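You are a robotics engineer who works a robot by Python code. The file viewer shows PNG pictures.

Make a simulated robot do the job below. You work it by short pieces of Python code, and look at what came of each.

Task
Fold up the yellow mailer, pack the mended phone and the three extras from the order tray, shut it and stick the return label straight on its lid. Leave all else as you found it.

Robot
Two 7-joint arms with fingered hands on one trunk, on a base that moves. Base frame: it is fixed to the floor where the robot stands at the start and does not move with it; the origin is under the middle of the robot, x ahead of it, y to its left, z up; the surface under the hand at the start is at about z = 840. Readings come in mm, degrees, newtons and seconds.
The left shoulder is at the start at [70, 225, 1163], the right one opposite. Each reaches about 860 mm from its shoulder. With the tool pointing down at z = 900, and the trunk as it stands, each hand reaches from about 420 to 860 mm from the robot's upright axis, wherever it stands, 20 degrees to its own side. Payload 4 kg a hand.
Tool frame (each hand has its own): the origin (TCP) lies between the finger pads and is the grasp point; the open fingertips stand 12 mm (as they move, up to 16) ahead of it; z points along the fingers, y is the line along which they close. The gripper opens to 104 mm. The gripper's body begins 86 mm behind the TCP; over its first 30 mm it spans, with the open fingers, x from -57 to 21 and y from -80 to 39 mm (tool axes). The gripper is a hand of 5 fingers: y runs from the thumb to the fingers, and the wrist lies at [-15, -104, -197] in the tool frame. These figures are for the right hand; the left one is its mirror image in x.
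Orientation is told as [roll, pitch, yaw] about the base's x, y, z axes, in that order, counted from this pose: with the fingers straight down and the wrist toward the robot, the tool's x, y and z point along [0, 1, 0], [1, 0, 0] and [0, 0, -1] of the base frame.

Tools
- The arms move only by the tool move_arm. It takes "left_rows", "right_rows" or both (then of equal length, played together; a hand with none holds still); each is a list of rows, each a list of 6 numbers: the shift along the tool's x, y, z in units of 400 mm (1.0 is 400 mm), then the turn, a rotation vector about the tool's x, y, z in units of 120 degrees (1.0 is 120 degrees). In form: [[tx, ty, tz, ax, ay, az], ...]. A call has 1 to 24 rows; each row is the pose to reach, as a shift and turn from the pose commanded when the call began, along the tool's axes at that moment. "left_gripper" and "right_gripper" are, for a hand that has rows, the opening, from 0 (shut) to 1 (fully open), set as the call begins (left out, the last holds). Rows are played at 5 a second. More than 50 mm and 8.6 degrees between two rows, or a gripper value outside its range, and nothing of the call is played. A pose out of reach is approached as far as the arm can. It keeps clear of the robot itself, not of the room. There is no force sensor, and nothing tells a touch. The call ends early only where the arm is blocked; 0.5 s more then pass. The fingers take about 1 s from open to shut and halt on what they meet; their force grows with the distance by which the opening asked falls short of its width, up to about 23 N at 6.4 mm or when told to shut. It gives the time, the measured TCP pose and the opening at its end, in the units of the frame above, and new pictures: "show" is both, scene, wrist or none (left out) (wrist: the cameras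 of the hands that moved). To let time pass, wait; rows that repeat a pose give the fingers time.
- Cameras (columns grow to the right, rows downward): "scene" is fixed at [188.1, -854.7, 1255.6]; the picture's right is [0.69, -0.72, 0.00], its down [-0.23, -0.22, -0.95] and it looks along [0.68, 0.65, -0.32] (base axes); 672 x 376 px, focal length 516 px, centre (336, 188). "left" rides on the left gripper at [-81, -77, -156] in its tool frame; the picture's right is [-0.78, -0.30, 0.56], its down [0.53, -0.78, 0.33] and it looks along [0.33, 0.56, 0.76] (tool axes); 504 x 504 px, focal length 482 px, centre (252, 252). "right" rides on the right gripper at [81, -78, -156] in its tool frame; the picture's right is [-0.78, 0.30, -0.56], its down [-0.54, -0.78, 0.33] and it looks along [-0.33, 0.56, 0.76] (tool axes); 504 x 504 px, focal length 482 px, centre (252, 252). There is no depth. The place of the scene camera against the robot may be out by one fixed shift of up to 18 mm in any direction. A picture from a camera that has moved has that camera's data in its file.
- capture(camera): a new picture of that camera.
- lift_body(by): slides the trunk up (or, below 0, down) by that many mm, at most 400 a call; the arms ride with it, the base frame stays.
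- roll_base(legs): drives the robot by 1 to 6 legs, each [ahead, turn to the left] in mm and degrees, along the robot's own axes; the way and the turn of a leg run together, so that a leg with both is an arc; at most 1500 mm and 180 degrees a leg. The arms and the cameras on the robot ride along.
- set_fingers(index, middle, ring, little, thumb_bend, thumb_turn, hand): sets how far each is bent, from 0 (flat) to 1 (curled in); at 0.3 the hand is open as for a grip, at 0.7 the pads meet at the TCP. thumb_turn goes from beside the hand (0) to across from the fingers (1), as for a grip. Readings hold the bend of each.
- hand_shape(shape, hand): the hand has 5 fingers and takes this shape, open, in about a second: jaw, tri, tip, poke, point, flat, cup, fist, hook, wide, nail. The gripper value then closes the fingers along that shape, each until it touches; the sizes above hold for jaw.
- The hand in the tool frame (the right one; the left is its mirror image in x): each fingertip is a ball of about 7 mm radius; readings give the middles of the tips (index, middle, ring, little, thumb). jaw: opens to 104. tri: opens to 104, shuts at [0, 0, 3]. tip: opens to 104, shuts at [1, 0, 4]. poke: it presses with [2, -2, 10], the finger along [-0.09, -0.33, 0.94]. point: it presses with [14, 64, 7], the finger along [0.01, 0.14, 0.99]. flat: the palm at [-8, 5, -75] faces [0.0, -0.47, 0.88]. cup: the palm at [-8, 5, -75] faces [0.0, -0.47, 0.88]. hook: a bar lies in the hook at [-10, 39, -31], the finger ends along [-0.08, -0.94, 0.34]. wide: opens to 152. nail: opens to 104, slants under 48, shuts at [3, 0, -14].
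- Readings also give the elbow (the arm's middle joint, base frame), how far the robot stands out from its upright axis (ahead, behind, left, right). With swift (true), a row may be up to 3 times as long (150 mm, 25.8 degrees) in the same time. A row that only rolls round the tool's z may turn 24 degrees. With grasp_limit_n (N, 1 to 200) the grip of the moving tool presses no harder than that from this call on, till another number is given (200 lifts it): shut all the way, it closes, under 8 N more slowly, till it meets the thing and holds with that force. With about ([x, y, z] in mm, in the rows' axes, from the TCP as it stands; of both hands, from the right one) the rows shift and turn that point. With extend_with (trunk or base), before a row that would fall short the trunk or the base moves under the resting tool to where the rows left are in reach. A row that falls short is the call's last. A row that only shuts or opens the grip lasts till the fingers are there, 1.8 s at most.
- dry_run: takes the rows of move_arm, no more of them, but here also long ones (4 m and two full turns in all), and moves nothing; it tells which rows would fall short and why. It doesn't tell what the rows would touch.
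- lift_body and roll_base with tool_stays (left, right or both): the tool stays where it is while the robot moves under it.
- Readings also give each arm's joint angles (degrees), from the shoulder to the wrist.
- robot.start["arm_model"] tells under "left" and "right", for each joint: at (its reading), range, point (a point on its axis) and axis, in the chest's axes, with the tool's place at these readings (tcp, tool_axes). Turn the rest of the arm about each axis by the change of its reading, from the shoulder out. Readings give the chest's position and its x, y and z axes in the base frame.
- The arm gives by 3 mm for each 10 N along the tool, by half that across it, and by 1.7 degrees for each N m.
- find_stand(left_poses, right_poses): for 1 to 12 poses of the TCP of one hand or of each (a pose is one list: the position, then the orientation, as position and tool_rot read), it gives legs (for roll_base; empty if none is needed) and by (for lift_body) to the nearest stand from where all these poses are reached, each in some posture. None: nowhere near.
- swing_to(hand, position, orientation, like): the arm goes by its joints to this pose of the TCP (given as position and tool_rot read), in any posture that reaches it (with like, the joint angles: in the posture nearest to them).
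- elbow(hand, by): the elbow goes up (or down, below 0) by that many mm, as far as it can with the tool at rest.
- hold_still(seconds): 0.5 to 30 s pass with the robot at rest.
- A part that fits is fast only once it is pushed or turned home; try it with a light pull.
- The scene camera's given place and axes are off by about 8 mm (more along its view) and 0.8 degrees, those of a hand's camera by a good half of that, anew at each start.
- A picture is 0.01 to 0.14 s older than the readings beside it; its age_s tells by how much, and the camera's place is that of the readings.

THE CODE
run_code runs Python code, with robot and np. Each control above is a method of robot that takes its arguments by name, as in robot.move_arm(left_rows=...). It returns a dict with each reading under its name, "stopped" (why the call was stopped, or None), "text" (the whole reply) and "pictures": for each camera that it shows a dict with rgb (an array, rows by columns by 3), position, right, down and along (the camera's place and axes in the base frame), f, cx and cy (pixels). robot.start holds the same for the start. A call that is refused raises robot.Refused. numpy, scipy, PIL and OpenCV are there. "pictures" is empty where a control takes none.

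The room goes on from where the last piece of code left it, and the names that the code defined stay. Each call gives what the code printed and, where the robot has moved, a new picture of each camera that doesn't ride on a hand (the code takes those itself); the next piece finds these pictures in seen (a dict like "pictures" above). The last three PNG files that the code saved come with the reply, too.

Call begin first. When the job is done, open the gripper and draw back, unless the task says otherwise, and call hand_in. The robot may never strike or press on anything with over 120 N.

Request:
begin()

```text
The code runs in /workdir/runs/start0.
clock: 0.0
left_position: [493.8, 184.5, 1035.4]
left_tool_rot: [0.0, 0.1, 0.0]
left_gripper_width: 103.7
left_shape: jaw
left_bend: [0.3, 0.3, 0.3, 0.3, 0.3, 0.97]
left_fingertips: [[-5.8, 58.8, 2.6], [11.1, 59.1, 4.0], [27.5, 59.7, -0.4], [43.3, 57.3, -19.3], [0.0, -58.9, 1.1]]
left_joint angles: [54.9, 35.8, -32.0, 125.8, 44.6, -115.1, 49.7]
left_elbow: [304.1, 409.9, 1020.8]
right_position: [529.4, -304.8, 1105.0]
right_tool_rot: [0.0, 0.1, 0.0]
right_gripper_width: 103.4
right_shape: jaw
right_bend: [0.3, 0.3, 0.3, 0.3, 0.3, 0.97]
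right_fingertips: [[6.1, 58.2, 3.7], [-10.5, 58.6, 4.1], [-27.7, 59.1, 0.0], [-42.9, 56.7, -19.1], [0.3, -58.9, 2.6]]
right_joint angles: [73.0, 59.2, -41.1, 111.7, -113.2, 98.1, -140.5]
right_elbow: [247.3, -500.3, 1124.4]
trunk travel left (down, up): [-658.0, 282.0]
robot x, y, heading: [0.9, -0.2, 0.0]
stands out: [605.0, 270.0, 487.0, 582.0]
chest position: [0.0, -0.4, 1163.6]
chest axes: [[1.0, 0.0, -0.0002], [0.0, 1.0, 0.0], [0.0002, 0.0, 1.0]]
at 0 s; pictures: scene
```

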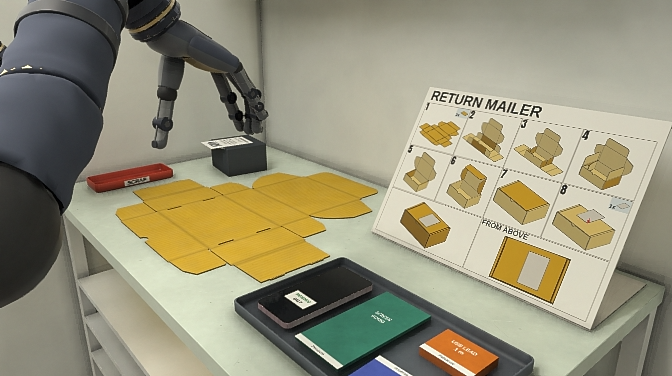

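```python
from PIL import Image
print(robot.start.keys())
print(robot.start['arm_model'])
def save(p,name,s=1):
    im=Image.fromarray(p['rgb'])
    if s!=1: im=im.resize((int(im.width*s),int(im.height*s)),Image.LANCZOS)
    im.save(name)
P={}
for c in ['scene','left','right']:
    r=robot.capture(camera=c)
    p=r['pictures'][c]; P[c]=p
    print({k:v for k,v in p.items() if k!='rgb'})
    save(p,c+'.png',2.5 if c=='scene' else 2)
```

```text
dict_keys(['stopped', 'text', 'clock', 'left_position', 'left_tool_rot', 'left_gripper_width', 'left_shape', 'left_bend', 'left_fingertips', 'left_joint angles', 'left_elbow', 'right_position', 'right_tool_rot', 'right_gripper_width', 'right_shape', 'right_bend', 'right_fingertips', 'right_joint angles', 'right_elbow', 'trunk travel left (down, up)', 'robot x, y, heading', 'stands out', 'chest position', 'chest axes', 'pictures', 'arm_model'])
{'left': {'at': [54.92, 35.83, -31.97, 125.82, 44.58, -115.14, 49.73], 'range': [[-66.0, 170.0], [-23.0, 147.0], [-147.0, 147.0], [2.0, 144.0], [-164.0, 164.0], [-115.0, 115.0], [-172.0, 172.0]], 'point': [[69.8, 155.1, 0.1], [69.8, 225.1, 0.1], [135.5, 283.0, -46.1], [303.6, 409.6, -143.4], [344.1, 345.6, -76.3], [388.9, 200.0, 69.4], [422.0, 200.0, 25.5]], 'axis': [[0.0, -1.0, 0.0], [0.5746, 0.0, 0.8184], [-0.6636, -0.5853, 0.4659], [0.1022, -0.6879, -0.7186], [-0.2126, 0.6906, -0.6913], [-0.6093, -0.6468, -0.4587], [-0.6012, -0.0004, 0.7991]], 'slides': [False, False, False, False, False, False, False], 'tcp': [493.3, 185.1, -127.9], 'tool_axes': [[-0.0008, 1.0, 0.0], [1.0, 0.0008, -0.0007], [-0.0007, 0.0, -1.0]]}, 'right': {'at': [72.99, 59.18, -41.06, 111.7, -113.19, 98.09, -140.5], 'range': [[-66.0, 170.0], [-23.0, 147.0], [-147.0, 147.0], [2.0, 144.0], [-164.0, 164.0], [-115.0, 115.0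], [-172.0, 172.0]], 'point': [[69.8, -154.9, 0.1], [69.8, -224.9, 0.1], [118.3, -310.0, -14.7], [246.7, -501.6, -38.2], [313.5, -452.6, 19.9], [424.1, -319.7, 140.5], [457.2, -319.7, 96.6]], 'axis': [[0.0, -1.0, 0.0], [-0.2924, 0.0, -0.9563], [0.4899, -0.8588, -0.1498], [-0.4272, -0.3863, 0.8175], [0.5249, 0.6302, 0.5721], [-0.5084, 0.7712, -0.383], [0.6019, 0.0002, -0.7985]], 'slides': [False, False, False, False, False, False, False], 'tcp': [528.6, -304.7, -56.8], 'tool_axes': [[-0.0006, 1.0, -0.0002], [1.0, 0.0006, 0.0001], [0.0001, -0.0002, -1.0]]}}
{'position': array([ 188.1, -854.7, 1255.6]), 'right': array([ 0.6901, -0.7237,  0.    ]), 'down': array([-0.2343, -0.2234, -0.9461]), 'along': array([ 0.6847,  0.6529, -0.3238]), 'f': 516.5, 'cx': 336.0, 'cy': 188.0, 'age_s': 0.113}
{'position': array([ 415.9,  103.4, 1191.9]), 'right': array([-0.2947, -0.7762, -0.5574]), 'down': array([-0.7781,  0.5335, -0.3317]), 'along': array([ 0.5548,  0.336 , -0.7611]), 'f': 482.5, 'cx': 252.0, 'cy': 252.0, 'age_s': 0.132}
{'position': array([ 451.6, -224.6, 1261.3]), 'right': array([ 0.2968, -0.7756,  0.5571]), 'down': array([-0.7765, -0.5355, -0.3319]), 'along': array([ 0.5558, -0.334 , -0.7612]), 'f': 482.5, 'cx': 252.0, 'cy': 252.0, 'age_s': 0.114}
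at 0 s; pictures: scene.png, left.png, right.png
```

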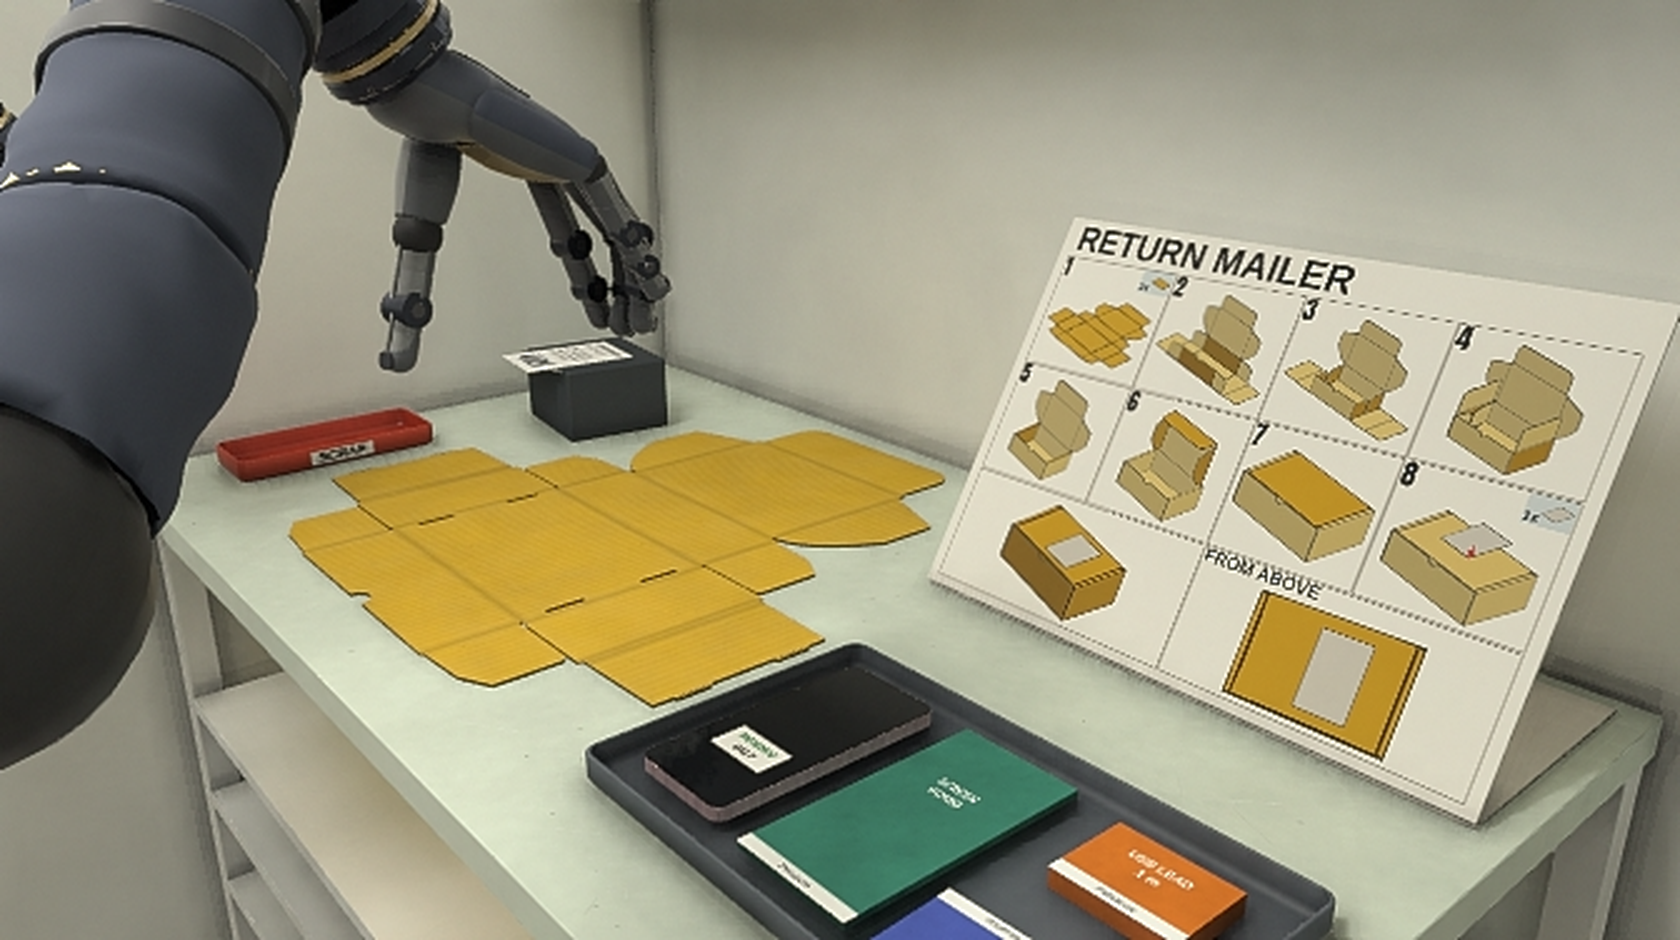

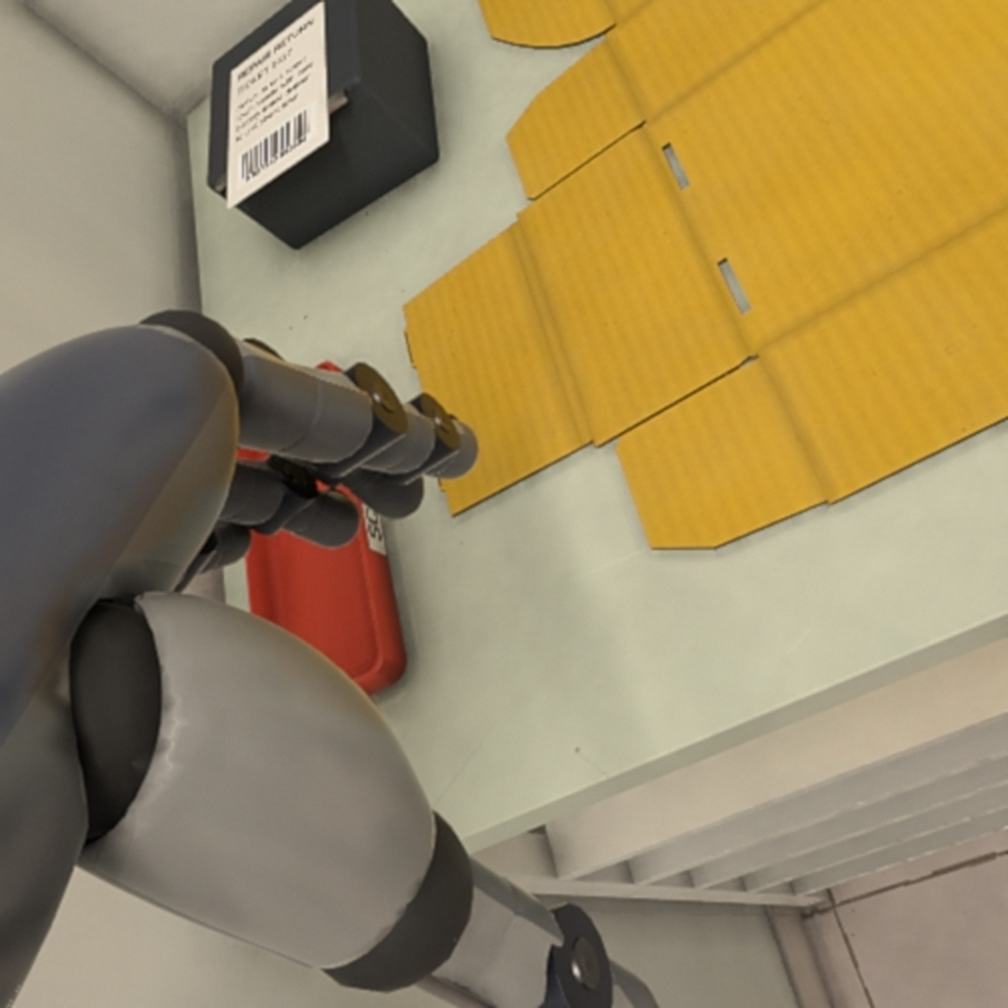

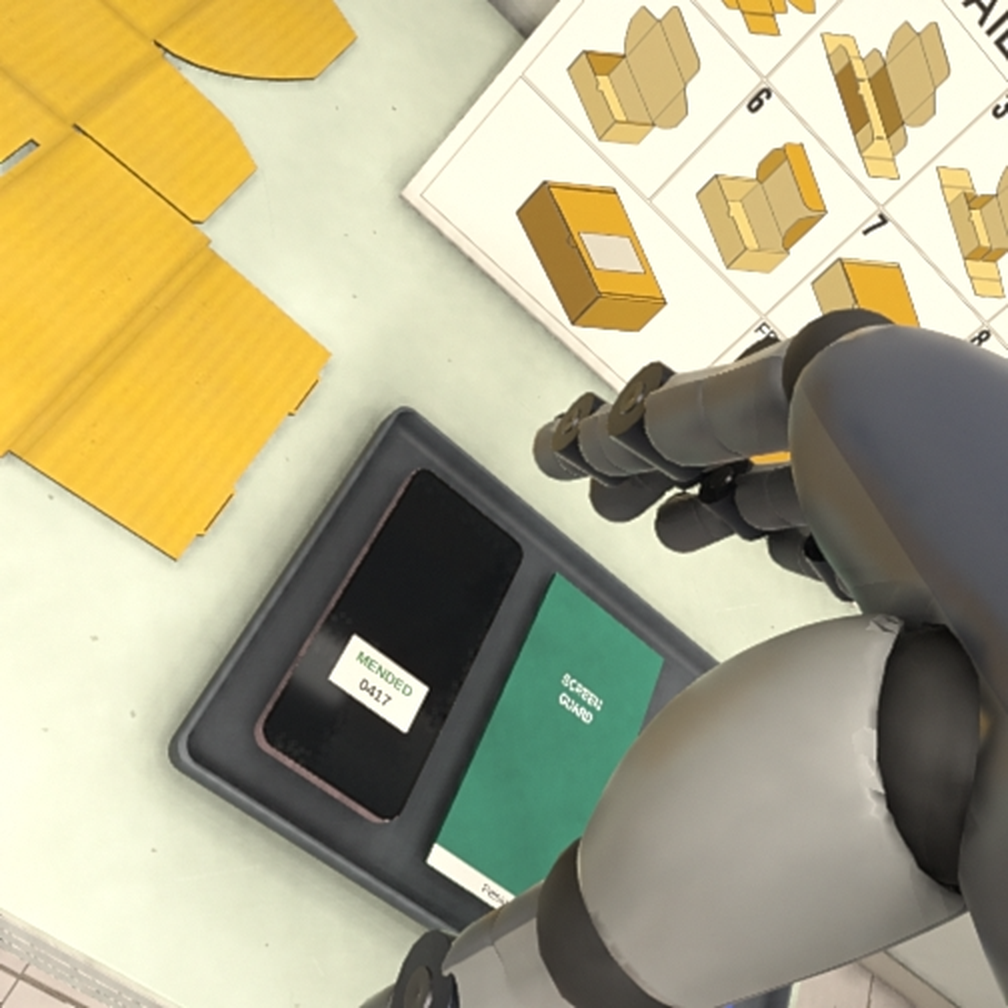

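```python
import cv2, time
from scipy.spatial.transform import Rotation as Rot
R0=np.array([[0,1,0],[1,0,0],[0,0,-1.]]).T
def rpy2R(rpy): return Rot.from_euler('xyz',rpy,degrees=True).as_matrix()@R0
def R2rpy(R): return Rot.from_matrix(R@R0.T).as_euler('xyz',degrees=True)
def ray(p,u,v):
    d=p['along']+p['right']*(u-p['cx'])/p['f']+p['down']*(v-p['cy'])/p['f']
    return d/np.linalg.norm(d)
def bp(p,u,v,z=840):
    d=ray(p,u,v); t=(z-p['position'][2])/d[2]
    return p['position']+t*d
def proj(p,X):
    d=np.asarray(X,float)-p['position']
    z=d@p['along']
    return np.stack([p['cx']+p['f']*(d@p['right'])/z,p['cy']+p['f']*(d@p['down'])/z],-1)
def ortho(p,x0,x1,y0,y1,z=840,s=2,grid=50):
    # image up = +x, left = +y
    W=int((y1-y0)*s);H=int((x1-x0)*s)
    yy=y1-np.arange(W)/s; xx=x1-np.arange(H)/s
    X=np.stack(np.broadcast_arrays(xx[:,None],yy[None,:],np.array(z,float)),-1)
    uv=proj(p,X).astype(np.float32)
    im=cv2.remap(p['rgb'],uv[...,0],uv[...,1],cv2.INTER_CUBIC)
    if grid:
        for x in np.arange(np.ceil(x0/grid)*grid,x1,grid):
            r=int((x1-x)*s); ov=im.copy(); cv2.line(ov,(0,r),(W,r),(0,0,255),1); im=cv2.addWeighted(ov,.35,im,.65,0); cv2.putText(im,str(int(x)),(2,r-2),0,0.45,(255,0,0),1)
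        for y in np.arange(np.ceil(y0/grid)*grid,y1,grid):
            c=int((y1-y)*s); ov=im.copy(); cv2.line(ov,(c,0),(c,H),(0,0,255),1); im=cv2.addWeighted(ov,.35,im,.65,0); cv2.putText(im,str(int(y)),(c+2,12),0,0.45,(255,0,0),1)
    return im
def crop(p,u0,v0,u1,v1,s,name):
    im=Image.fromarray(p['rgb'][v0:v1,u0:u1]); im=im.resize((int(im.width*s),int(im.height*s)),Image.LANCZOS); im.save(name)
crop(P['scene'],365,80,672,335,5,'a.png')
Image.fromarray(ortho(P['scene'],350,1000,-750,550,s=1.2)).save('b.png')
a=ortho(P['left'],400,900,-400,450,s=1.6); b=ortho(P['right'],400,900,-400,450,s=1.6)
Image.fromarray(np.vstack([a,b])).save('c.png')
```

```text
at 0 s; pictures: a.png, b.png, c.png
```

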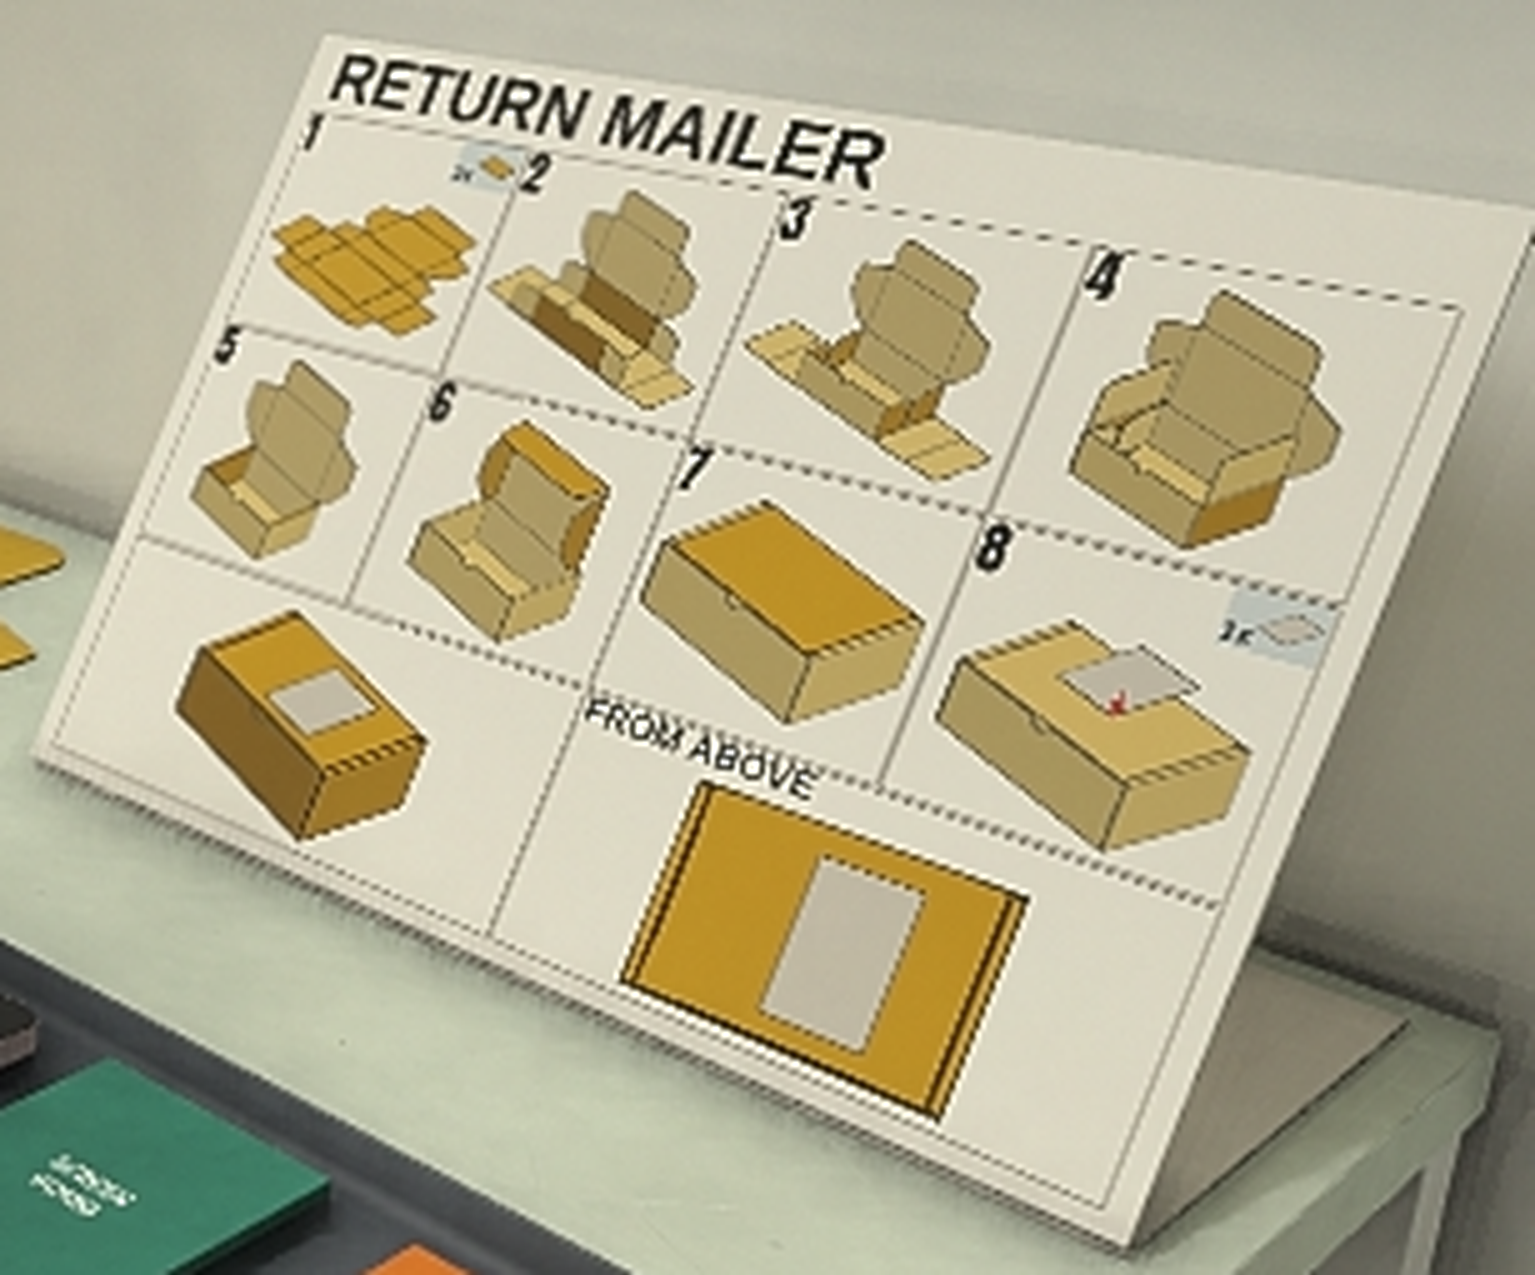

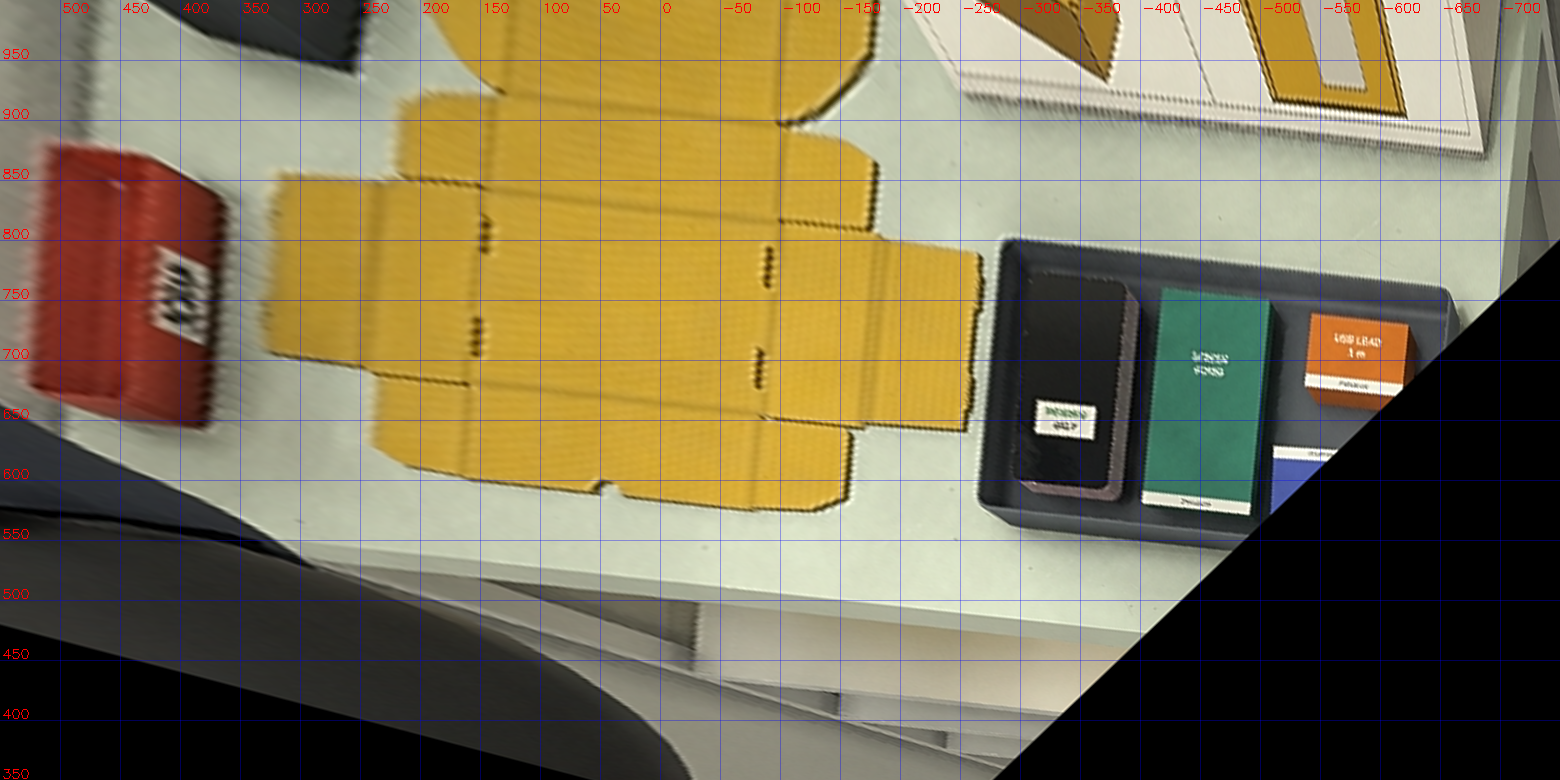

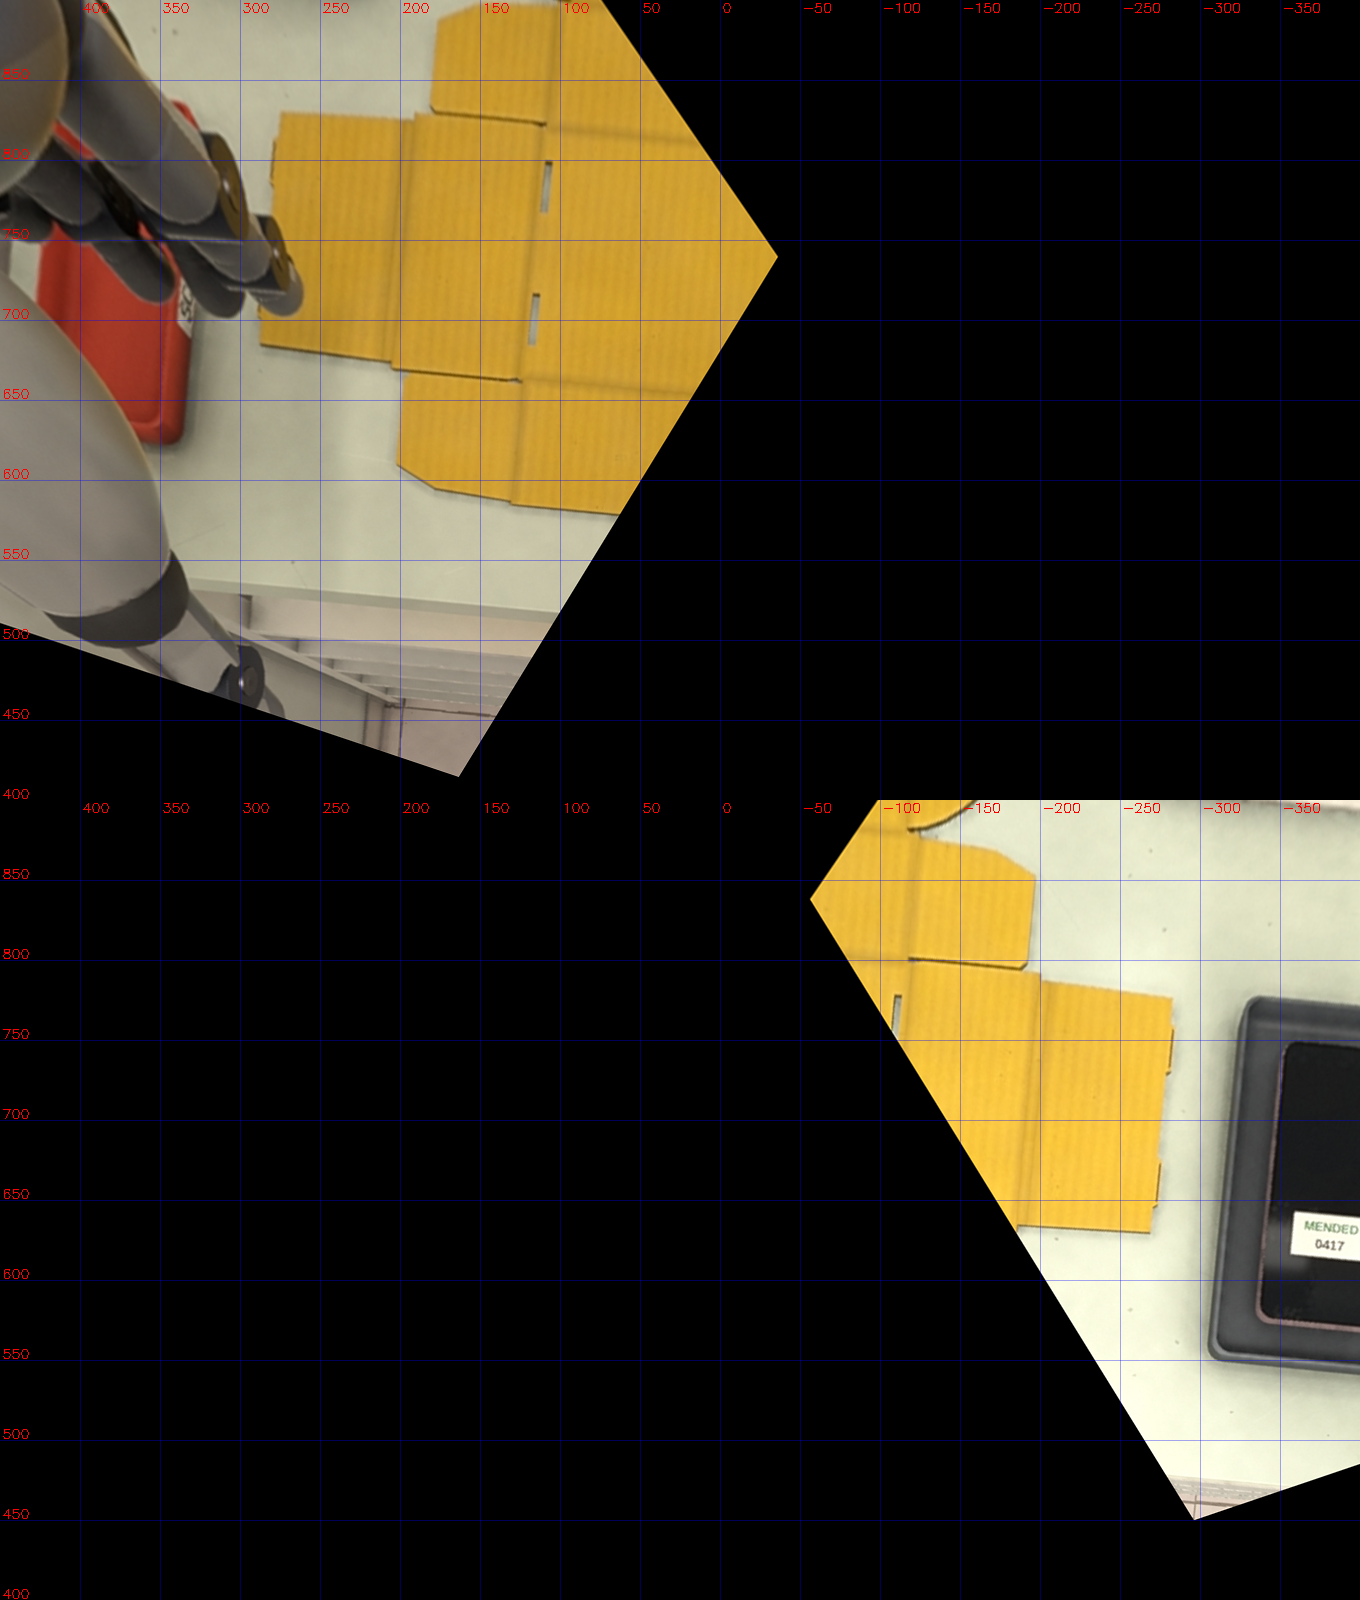

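```python
from scipy.spatial.transform import Slerp
S={'last':robot.start}
def meas(h,r=None):
    r=r or S['last']; return np.array(r[h+'_position'],float), rpy2R(r[h+'_tool_rot'])
cmd={h:meas(h) for h in ['left','right']}
def sync(h=None):
    for k in ([h] if h else ['left','right']): cmd[k]=meas(k)
def upd(r):
    if 'left_position' in r: S['last']=r
    if r.get('stopped'): print('STOPPED:',r['stopped'])
    return r
def ang(Ra,Rb): return np.degrees(Rot.from_matrix(Ra.T@Rb).magnitude())
def interp(a,b,n):
    rv=Rot.from_matrix(a[1].T@b[1]).as_rotvec()
    return [(a[0]+(b[0]-a[0])*t, a[1]@Rot.from_rotvec(rv*t).as_matrix()) for t in np.arange(1,n+1)/n]
def row(c,p):
    return list(map(float,np.r_[c[1].T@(p[0]-c[0])/400, np.degrees(Rot.from_matrix(c[1].T@p[1]).as_rotvec())/120]))
def fix(p,prev):
    if p is None: return prev
    pos,R=p
    pos=prev[0] if pos is None else np.array(pos,float)
    if R is None: R=prev[1]
    R=np.array(R,float)
    if R.shape==(3,): R=rpy2R(R)
    return pos,R
def status(hs=('left','right')):
    r=S['last']
    for h in hs:
        p,R=meas(h); print(h,'pos',p.round(1),'rpy',np.round(r[h+'_tool_rot'],1),'w',r[h+'_gripper_width'],'err',(p-cmd[h][0]).round(1),'%.1f°'%ang(R,cmd[h][1]),'J',np.round(r[h+'_joint angles']).astype(int))
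def plan(L,R,step,astep):
    W={}
    if L is not None: W['left']=L if isinstance(L,list) else [L]
    if R is not None: W['right']=R if isinstance(R,list) else [R]
    n=max(len(w) for w in W.values())
    cur={h:cmd[h] for h in W}; path={h:[] for h in W}
    for i in range(n):
        tg={h:fix(W[h][i] if i<len(W[h]) else None,cur[h]) for h in W}
        k=max(1,max(int(np.ceil(max(np.linalg.norm(tg[h][0]-cur[h][0])/step,ang(tg[h][1],cur[h][1])/astep)-1e-6)) for h in W))
        for h in W: path[h]+=interp(cur[h],tg[h],k); cur[h]=tg[h]
    return path
def go(L=None,R=None,step=35,astep=7,gl=None,gr=None,quiet=False,**kw):
    path=plan(L,R,step,astep); N=len(next(iter(path.values())))
    for i in range(0,N,24):
        a=dict(kw)
        for h in path: a[h+'_rows']=[row(cmd[h],p) for p in path[h][i:i+24]]
        if i==0:
            if gl is not None: a['left_gripper']=gl
            if gr is not None: a['right_gripper']=gr
        r=upd(robot.move_arm(**a))
        for h in path: cmd[h]=path[h][i:i+24][-1]
        if r.get('stopped'):
            print(r['text'][:900]); status(path.keys()); [sync(h) for h in path]; raise RuntimeError('stopped')
    if not quiet: status(path.keys())
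    return r
def dry(L=None,R=None):
    a={}
    for h,W in (('left',L),('right',R)):
        if W is None: continue
        W=W if isinstance(W,list) else [W]; cur=cmd[h]; rows=[]
        for w in W: cur=fix(w,cur); rows.append(row(cmd[h],cur))
        a[h+'_rows']=rows
    r=robot.dry_run(**a); print(r['text']); return r
ALL=[]
def cap(c):
    r=robot.capture(camera=c); p=dict(r['pictures'][c]); p['cam']=c
    if c!='scene': p['tcp']=meas(c)
    ALL.append(p); p['id']=len(ALL)-1; return p
for c in P:
    P[c]=dict(P[c]); P[c]['cam']=c
    if c!='scene': P[c]['tcp']=meas(c)
    ALL.append(P[c]); P[c]['id']=len(ALL)-1
r=dry(L=[([560,150,1150],[0,0,0]),([620,150,1200],[0,-15,-35])],R=[([560,-300,1150],[0,0,0]),([600,-400,1150],[0,-25,30])])
print(r.keys())
```

```text
right hand would fall short: row 2 (row 2: joint 7 at its end (1 is at the shoulder); short by 41.0 mm and 15.0 degrees; another posture of the arm reaches the last pose; with extend_with the robot looks for a place from which the rows are in reach)
left fingertips at the last pose, as now bent (base frame): [[663.0, 113.0, 1212.0], [673.0, 126.0, 1211.0], [683.0, 140.0, 1215.0], [685.0, 157.0, 1233.0], [573.0, 183.0, 1183.0]]
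right fingertips at the last pose, as now bent (base frame): [[643.0, -368.0, 1173.0], [653.0, -382.0, 1173.0], [660.0, -397.0, 1176.0], [659.0, -415.0, 1193.0], [554.0, -426.0, 1125.0]]
dict_keys(['stopped', 'text', 'right hand would fall short', 'left fingertips at the last pose, as now bent (base frame)', 'right fingertips at the last pose, as now bent (base frame)', 'pictures'])
at 0 s; pictures: scene
```

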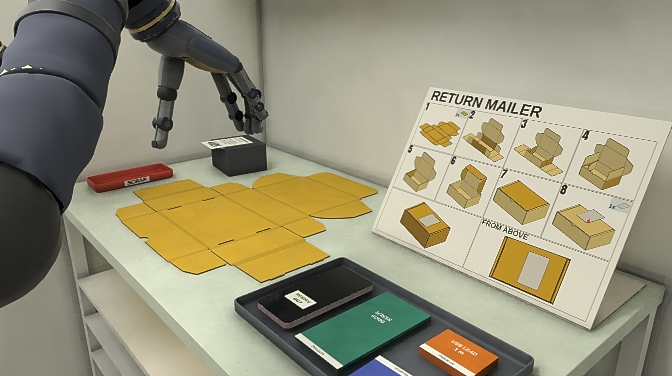

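```python
dry(L=[([520,150,1130],[0,-50,-25])])
go(L=([520,150,1130],[0,-50,-25]))
p=cap('left'); save(p,'a.png',2); print(p['position'],p['along'])
```

```text
every row is in reach
left fingertips at the last pose, as now bent (base frame): [[553.0, 128.0, 1172.0], [561.0, 143.0, 1172.0], [566.0, 160.0, 1176.0], [558.0, 180.0, 1186.0], [487.0, 166.0, 1083.0]]
STOPPED: stopped in row 3 (left hand): the arm was blocked; the commanded pose is now the measured one
clock: 1.0
left_position: [494.5, 173.5, 1048.4]
left_tool_rot: [-1.2, -7.7, -3.9]
left_gripper_width: 103.7
left_shape: jaw
left_bend: [0.3, 0.3, 0.3, 0.3, 0.3, 0.97]
left_fingertips: [[-5.8, 58.8, 2.6], [11.1, 59.1, 4.0], [27.5, 59.7, -0.4], [43.3, 57.3, -19.3], [0.0, -58.9, 1.1]]
left_joint angles: [55.6, 40.6, -34.1, 130.5, 44.8, -106.4, 51.2]
left_elbow: [290.9, 432.7, 1031.8]
right_position: [528.4, -306.1, 1104.1]
right_tool_rot: [0.1, 0.1, 0.0]
right_gripper_width: 103.4
right_shape: jaw
right_bend: [0.3, 0.3, 0.3, 0.3, 0.3, 0.97]
right_fingertips: [[6.1, 58.2, 3.7], [-10.5, 58.6, 4.1], [-27.7, 59.1, 0.0], [-42.9, 56.7, -19.1], [0.3, -58.9, 2.6]]
right_joint angles: [73.0, 58.9, -41.2, 111.7, -113.4, 98.1, -140.3]
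right_elbow: [248.7, -498.4, 1123.5]
left joints allow a turn about the tool's z of: [230.0, -130.0]
trunk travel left (down, up): [-658.0, 282.0]
robot x, y, heading: 
left pos [ 494.5  173.5 1048.4] rpy [-1.2 -7.7 -3.9] w 103.7 err [-25.5  23.5 -81.6] 46.8° J [  56   41  -34  130   45 -106   51]
Traceback (most recent call last):
  File "code4", line 3, in <module>
    go(L=([520,150,1130],[0,-50,-25]))
    ~~^^^^^^^^^^^^^^^^^^^^^^^^^^^^^^^^
  File "code3", line 54, in go
    print(r['text'][:900]); status(path.keys()); [sync(h) for h in path]; raise RuntimeError('stopped')
                                                                          ^^^^^^^^^^^^^^^^^^^^^^^^^^^^^
RuntimeError: stopped
at 1 s; pictures: scene
```

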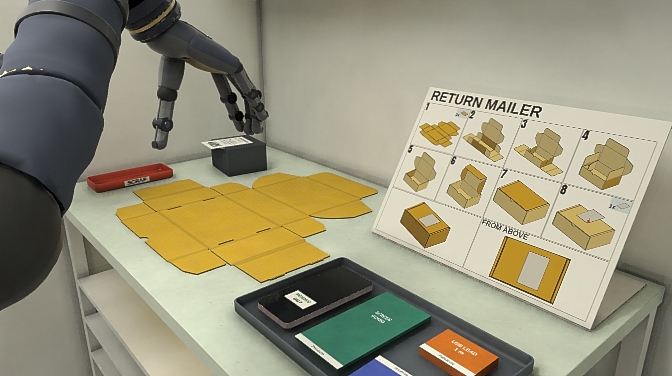

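```python
print(S['last']['text'][850:])
pl=P['left']; ps=P['scene']
for uv in [(187,115),(200,300),(226,610)]: print('left edge',bp(pl,uv[0]/2,uv[1]/2).round())
for uv in [(465,845),(1005,612)]: print('front edge',bp(pl,uv[0]/2,uv[1]/2).round())
for uv in [(668,363),(200,458),(160,530),(570,938),(1665,715),(1340,930),(960,470)]: print('scene',bp(ps,uv[0]/2.5,uv[1]/2.5).round())
p=cap('left'); save(p,'a.png',2)
Image.fromarray(ortho(P['scene'],400,1300,-800,650,s=1.0)).save('b.png')
```

```text
(down, up): [-658.0, 282.0]
robot x, y, heading: [0.8, -0.2, 0.0]
stands out: [605.0, 270.0, 506.0, 584.0]
chest position: [0.3, -3.2, 1161.3]
chest axes: [[1.0, 0.0001, -0.0001], [-0.0001, 1.0, 0.0028], [0.0001, -0.0028, 1.0]]
stopped in row 3 (left hand): the arm was blocked; the commanded pose is now the measured one
left edge [1180.  401.  840.]
left edge [970. 423. 840.]
left edge [722. 445. 840.]
front edge [536. 332. 840.]
front edge [518. 101. 840.]
scene [1225.  446.  840.]
scene [643. 483. 840.]
scene [539. 302. 840.]
scene [ 472. -404.  840.]
scene [1081. -732.  840.]
scene [ 734. -670.  840.]
scene [1149. -103.  840.]
at 1 s; pictures: a.png, b.png
```

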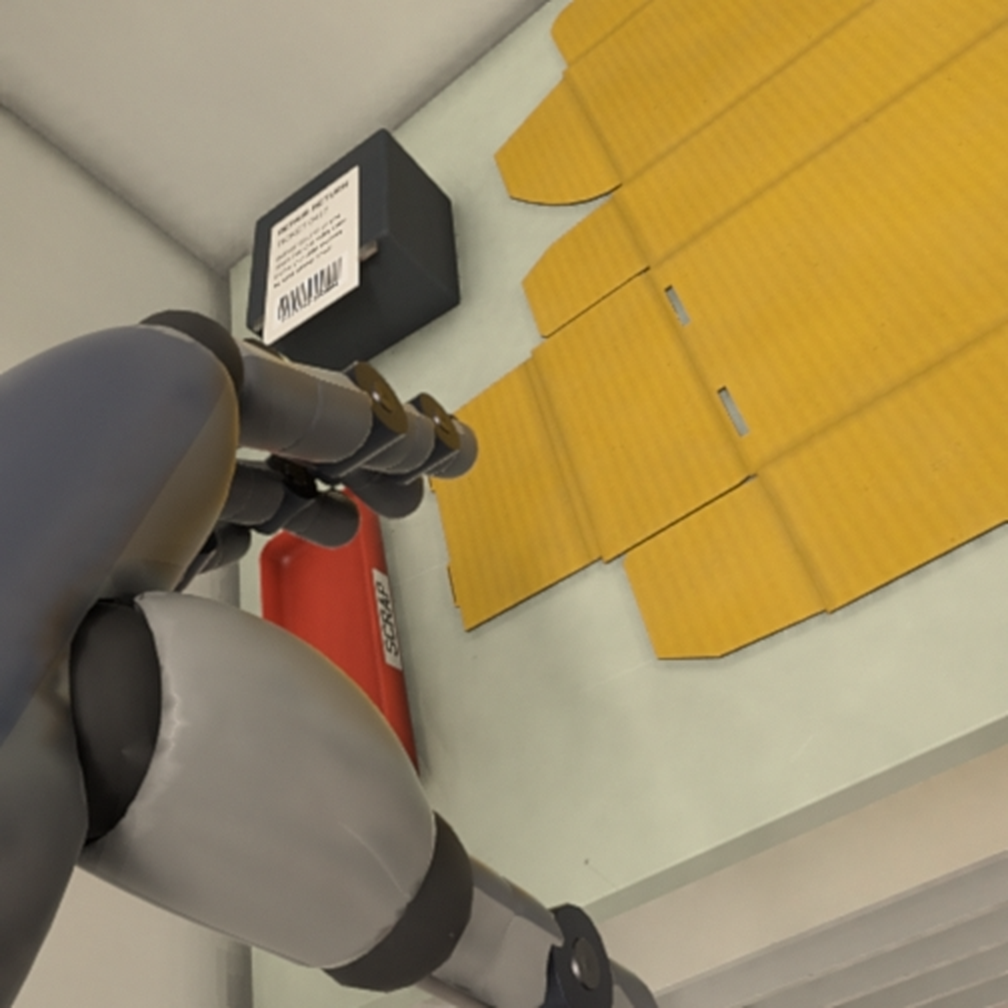

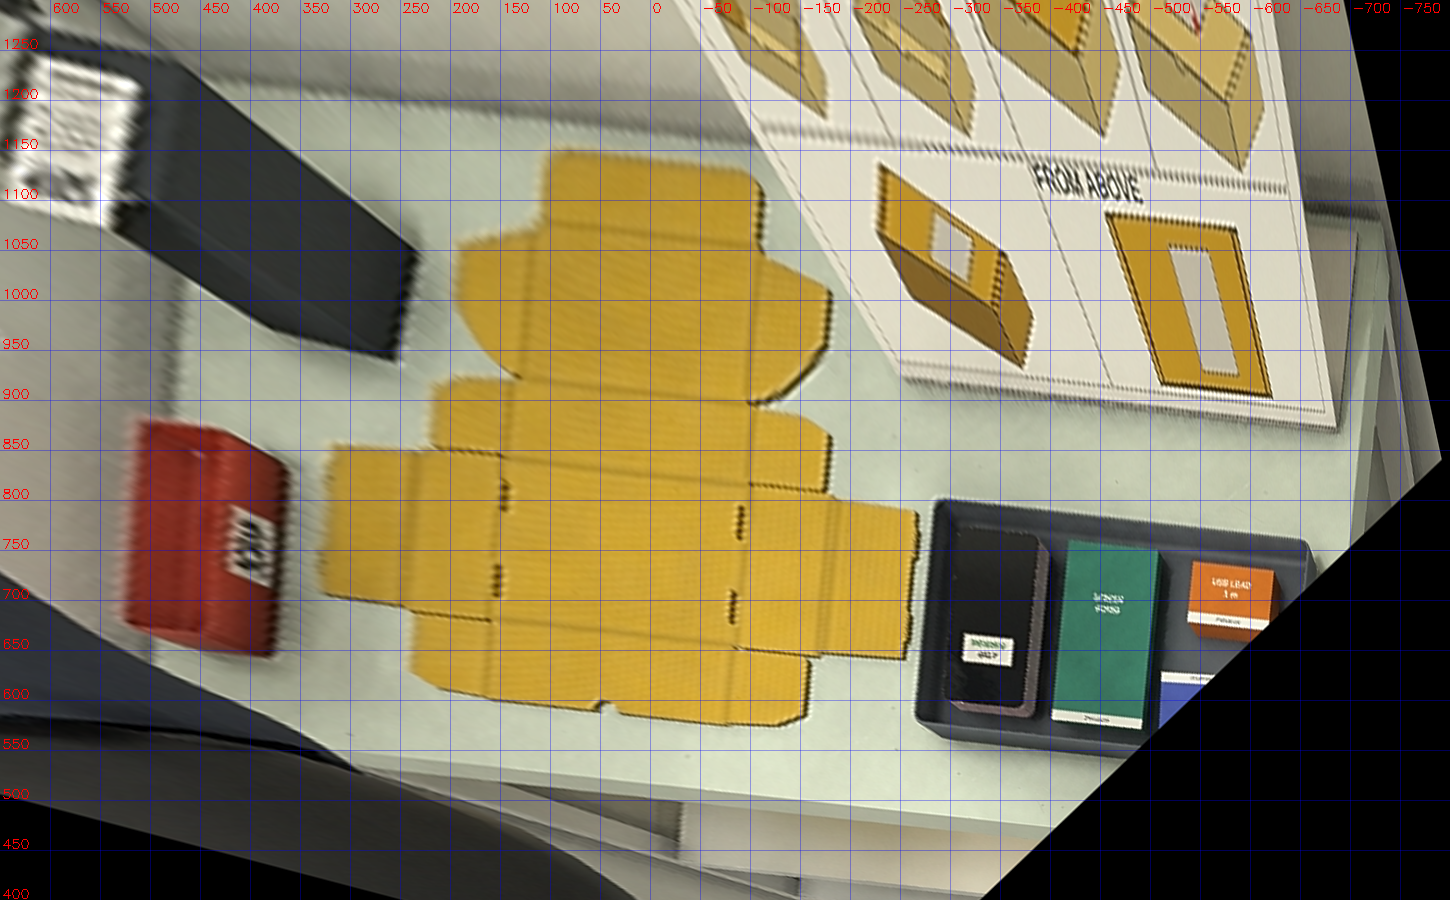

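```python
r=upd(robot.elbow(hand='left',by=-70)); print(r['text'])
```

```text
clock: 2.1
left_position: [495.6, 175.6, 1048.1]
left_tool_rot: [-1.4, -7.5, -3.7]
left_gripper_width: 103.7
left_shape: jaw
left_bend: [0.3, 0.3, 0.3, 0.3, 0.3, 0.97]
left_fingertips: [[-5.8, 58.8, 2.6], [11.1, 59.1, 4.0], [27.5, 59.7, -0.4], [43.3, 57.3, -19.3], [0.0, -58.9, 1.1]]
left_joint angles: [48.5, 29.7, -23.6, 130.2, 35.9, -114.9, 40.7]
left_elbow: [300.3, 380.9, 985.1]
left hand out of reach, approached as far as the arm can: row 1
right_position: [529.7, -305.2, 1106.0]
right_tool_rot: [0.0, 0.1, 0.0]
right_gripper_width: 103.4
right_shape: jaw
right_bend: [0.3, 0.3, 0.3, 0.3, 0.3, 0.97]
right_fingertips: [[6.1, 58.2, 3.7], [-10.5, 58.6, 4.1], [-27.7, 59.1, 0.0], [-42.9, 56.7, -19.1], [0.3, -58.9, 2.6]]
right_joint angles: [72.8, 59.4, -41.0, 111.8, -113.2, 97.9, -140.6]
right_elbow: [247.4, -501.4, 1123.6]
trunk travel left (down, up): [-658.0, 282.0]
robot x, y, heading: [0.9, -0.2, 0.0]
stands out: [605.0, 270.0, 456.0, 582.0]
chest position: [1.5, 1.8, 1163.9]
chest axes: [[1.0, 0.0002, 0.0], [-0.0002, 1.0, -0.0006], [0.0, 0.0006, 1.0]]
at 2 s; pictures: scene
```

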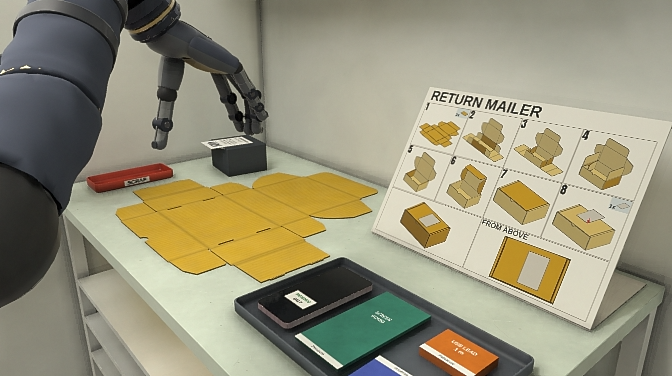

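```python
AM=robot.start['arm_model']
def fk(h,q):
    m=AM[h]; R=np.eye(3); t=np.zeros(3); pts=[]; axs=[]
    for i in range(7):
        p=np.array(m['point'][i]); a=np.array(m['axis'][i]); a=a/np.linalg.norm(a)
        pts.append(R@p+t); axs.append(R@a)
        Ri=Rot.from_rotvec(a*np.radians(q[i]-m['at'][i])).as_matrix()
        t=t+R@(p-Ri@p); R=R@Ri
    return R@np.array(m['tcp'])+t, R@np.array(m['tool_axes']).T, np.array(pts), np.array(axs)
def chest():
    r=S['last']; return np.array(r['chest position']), np.array(r['chest axes']).T
def wall_y(x): return 503-0.096*(x-290)
def clr():
    e=S['last']['left_elbow']; return wall_y(e[0])-e[1]-75
_status=status
def status(hs=('left','right')):
    _status(hs); r=S['last']; print('  elbows',np.round(r['left_elbow']),np.round(r['right_elbow']),'wallclr %.0f'%clr(),'chest',np.round(r['chest position']),'t',r['clock'])
sync()
for h in ['left','right']:
    c,Rc=chest(); p,R,pts,_=fk(h,S['last'][h+'_joint angles']); print(c+Rc@p, R2rpy(Rc@R), c+Rc@pts[3])
for i in range(3):
    r=upd(robot.lift_body(by=50,tool_stays='both')); status()
    if clr()<30: break
```

```text
[ 497.00591148  177.18134406 1048.2759912 ] [-1.36653788 -7.41735883 -3.68686547] [301.04130317 383.30190011 984.88019539]
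[ 529.9353118  -303.85571523 1106.55540793] [-0.09297587 -0.0586685   0.05534064] [ 247.1473259  -500.47252212 1125.74659978]
left pos [ 495.3  175.6 1047.6] rpy [-1.3 -7.5 -3.8] w 103.7 err [-0.3  0.  -0.5] 0.1° J [  39   32  -25  132   31 -108   40]
right pos [ 528.8 -303.8 1105. ] rpy [0.  0.1 0. ] w 103.4 err [-0.9  1.4 -1. ] 0.0° J [  65   62  -42  115 -116   91 -139]
  elbows [ 263.  390. 1002.] [ 226. -511. 1158.] wallclr 40 chest [ 0.000e+00 -1.000e+00  1.213e+03] t 3.5
left pos [ 495.1  175.7 1045.6] rpy [-1.3 -7.5 -3.8] w 103.7 err [-0.5  0.1 -2.5] 0.1° J [ 31  34 -26 131  26 -99  40]
right pos [ 528.9 -303.8 1105.3] rpy [0.  0.1 0. ] w 103.4 err [-0.8  1.4 -0.7] 0.0° J [  59   64  -44  117 -120   84 -137]
  elbows [ 229.  400. 1032.] [ 211. -514. 1194.] wallclr 34 chest [   0.   -0. 1261.] t 5.0
left pos [ 494.8  175.3 1046. ] rpy [-1.3 -7.5 -3.8] w 103.7 err [-0.8 -0.3 -2.1] 0.1° J [ 24  35 -28 130  21 -91  40]
right pos [ 529.2 -304.  1105. ] rpy [0.  0.2 0. ] w 103.4 err [-0.5  1.2 -1. ] 0.1° J [  52   65  -46  117 -125   78 -135]
  elbows [ 198.  408. 1063.] [ 197. -518. 1227.] wallclr 29 chest [   0.   -0. 1312.] t 6.5
at 7 s; pictures: scene
```

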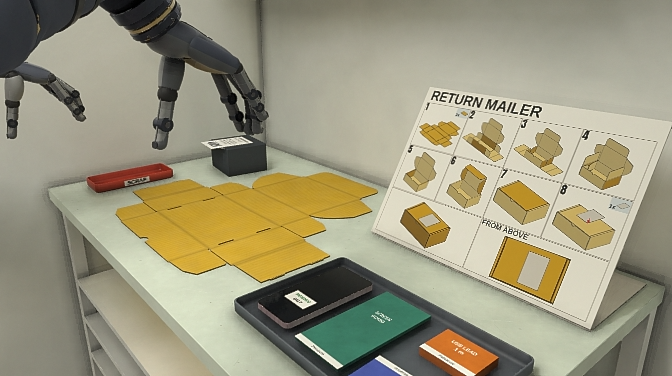

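```python
def ik(h,q0,pose,ch=None,it=60):
    c,Rc=ch or chest(); q=np.array(q0,float); rg=np.array(AM[h]['range'])
    pt=Rc.T@(pose[0]-c); Rt=Rc.T@pose[1]
    for k in range(it):
        p,R,pts,axs=fk(h,q)
        e=np.r_[(pt-p)/300, Rot.from_matrix(Rt@R.T).as_rotvec()]
        if np.linalg.norm(e)<5e-4: break
        J=np.vstack([np.cross(axs,p-pts).T/300,axs.T])
        act=np.ones(7)
        for _ in range(3):
            Ja=J*act; dq=np.degrees(Ja.T@np.linalg.solve(Ja@Ja.T+1e-4*np.eye(6),e))
            bad=((q<=rg[:,0]+1e-6)&(dq<0))|((q>=rg[:,1]-1e-6)&(dq>0))
            if not bad.any(): break
            act[bad]=0
        m=np.abs(dq).max()
        if m>10: dq*=10/m
        q=np.clip(q+dq,rg[:,0],rg[:,1])
    p,R,pts,axs=fk(h,q)
    return q,np.linalg.norm(pt-p),c+Rc@pts[3],c+Rc@pts[5]
def predict(h,path,q=None):
    q=S['last'][h+'_joint angles'] if q is None else q; out=[]
    for ps in path:
        q,e,el,wr=ik(h,q,ps); out.append((q,e,el,wr))
    return out
def pre(L=None,R=None):
    path=plan(L,R,35,7)
    for h in path:
        o=predict(h,path[h]); s=''
        if h=='left': s='minwallclr %.0f'%min(wall_y(x[2][0])-x[2][1]-75 for x in o)
        print('pred',h,'J',o[-1][0].round(),'maxerr %.1f'%max(x[1] for x in o),'elbow',o[-1][2].round(),s)
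_go=go
def go(L=None,R=None,force=False,**kw):
    if L is not None and not force:
        o=predict('left',plan(L,None,35,7)['left']); m=min(wall_y(x[2][0])-x[2][1]-75 for x in o)
        if m<22 and m<clr()-3: raise RuntimeError('predicted wall clearance %.0f'%m)
    return _go(L=L,R=R,**kw)
r=upd(robot.elbow(hand='left',by=-40)); status(['left'])
try:
    r=upd(robot.swing_to(hand='right',position=[480,-280,1150],orientation=[0,-10,0],like=[35,35,-28,125,25,-95,40])); sync('right'); status()
except robot.Refused as e: print(e)
```

```text
left pos [ 494.5  175.3 1047.9] rpy [-1.4 -7.5 -3.8] w 103.7 err [-1.1 -0.3 -0.2] 0.1° J [ 18  25 -20 130  15 -94  29]
  elbows [ 181.  354. 1033.] [ 199. -518. 1230.] wallclr 85 chest [ 1.000e+00 -1.000e+00  1.314e+03] t 7.4
left pos [ 494.7  176.4 1048.1] rpy [-1.3 -7.6 -3.8] w 103.7 err [-0.9  0.8  0. ] 0.2° J [ 18  25 -20 130  15 -94  29]
right pos [ 479.6 -281.4 1150.5] rpy [  0.1 -10.    0.4] w 103.7 err [0. 0. 0.] 0.0° J [ 36  66 -24 135  47 -84  50]
  elbows [ 184.  359. 1032.] [ 168. -522. 1206.] wallclr 79 chest [ 1.000e+00 -0.000e+00  1.312e+03] t 12.2
at 12 s; pictures: scene
```

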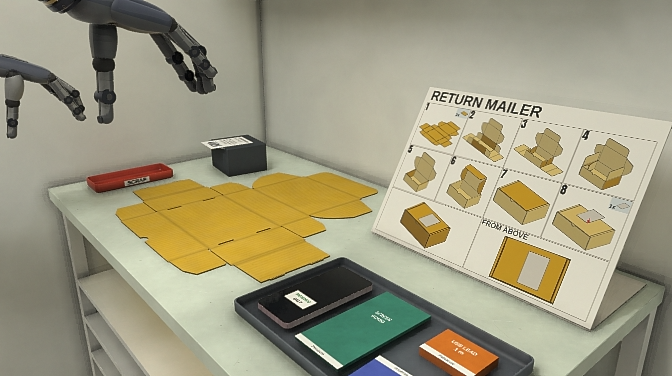

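```python
pre(R=[([560,-330,1150],[0,-45,10])])
go(R=[([560,-330,1150],[0,-45,10])]); p1=cap('right'); save(p1,'a.png',2)
go(R=[([700,-560,1050],[0,-25,10])]); p2=cap('right'); save(p2,'b.png',2.5)
go(R=[([520,-560,1080],[0,0,0])]); p3=cap('right'); save(p3,'c.png',2)
```

```text
pred right J [ -4.  71.  -4. 124.   7. -26.  63.] maxerr 0.1 elbow [  83. -536. 1200.] 
right pos [ 560.9 -329.9 1147.5] rpy [ -0.1 -45.    9.9] w 103.7 err [ 0.9  0.1 -2.5] 0.2° J [ -3  69  -4 124   8 -27  61]
  elbows [ 184.  359. 1032.] [  85. -533. 1192.] wallclr 79 chest [ 1.000e+00 -1.000e+00  1.312e+03] t 13.8
right pos [ 698.3 -560.3 1048.5] rpy [  0.1 -25.    9.6] w 103.7 err [-1.7 -0.3 -1.5] 0.4° J [ 58  58 -52  46 117 -34 -53]
  elbows [ 185.  356. 1033.] [ 234. -494. 1220.] wallclr 82 chest [-1.00e+00 -1.00e+00  1.31e+03] t 16.4
right pos [ 516.7 -562.1 1082.6] rpy [ 0.1 -0.2 -0.5] w 103.7 err [-3.3 -2.1  2.6] 0.5° J [ 63  88 -68  87  89 -48   0]
  elbows [ 185.  356. 1033.] [ 102. -556. 1304.] wallclr 82 chest [ 1.00e+00 -0.00e+00  1.31e+03] t 18.8
at 19 s; pictures: scene, a.png, b.png, c.png
```

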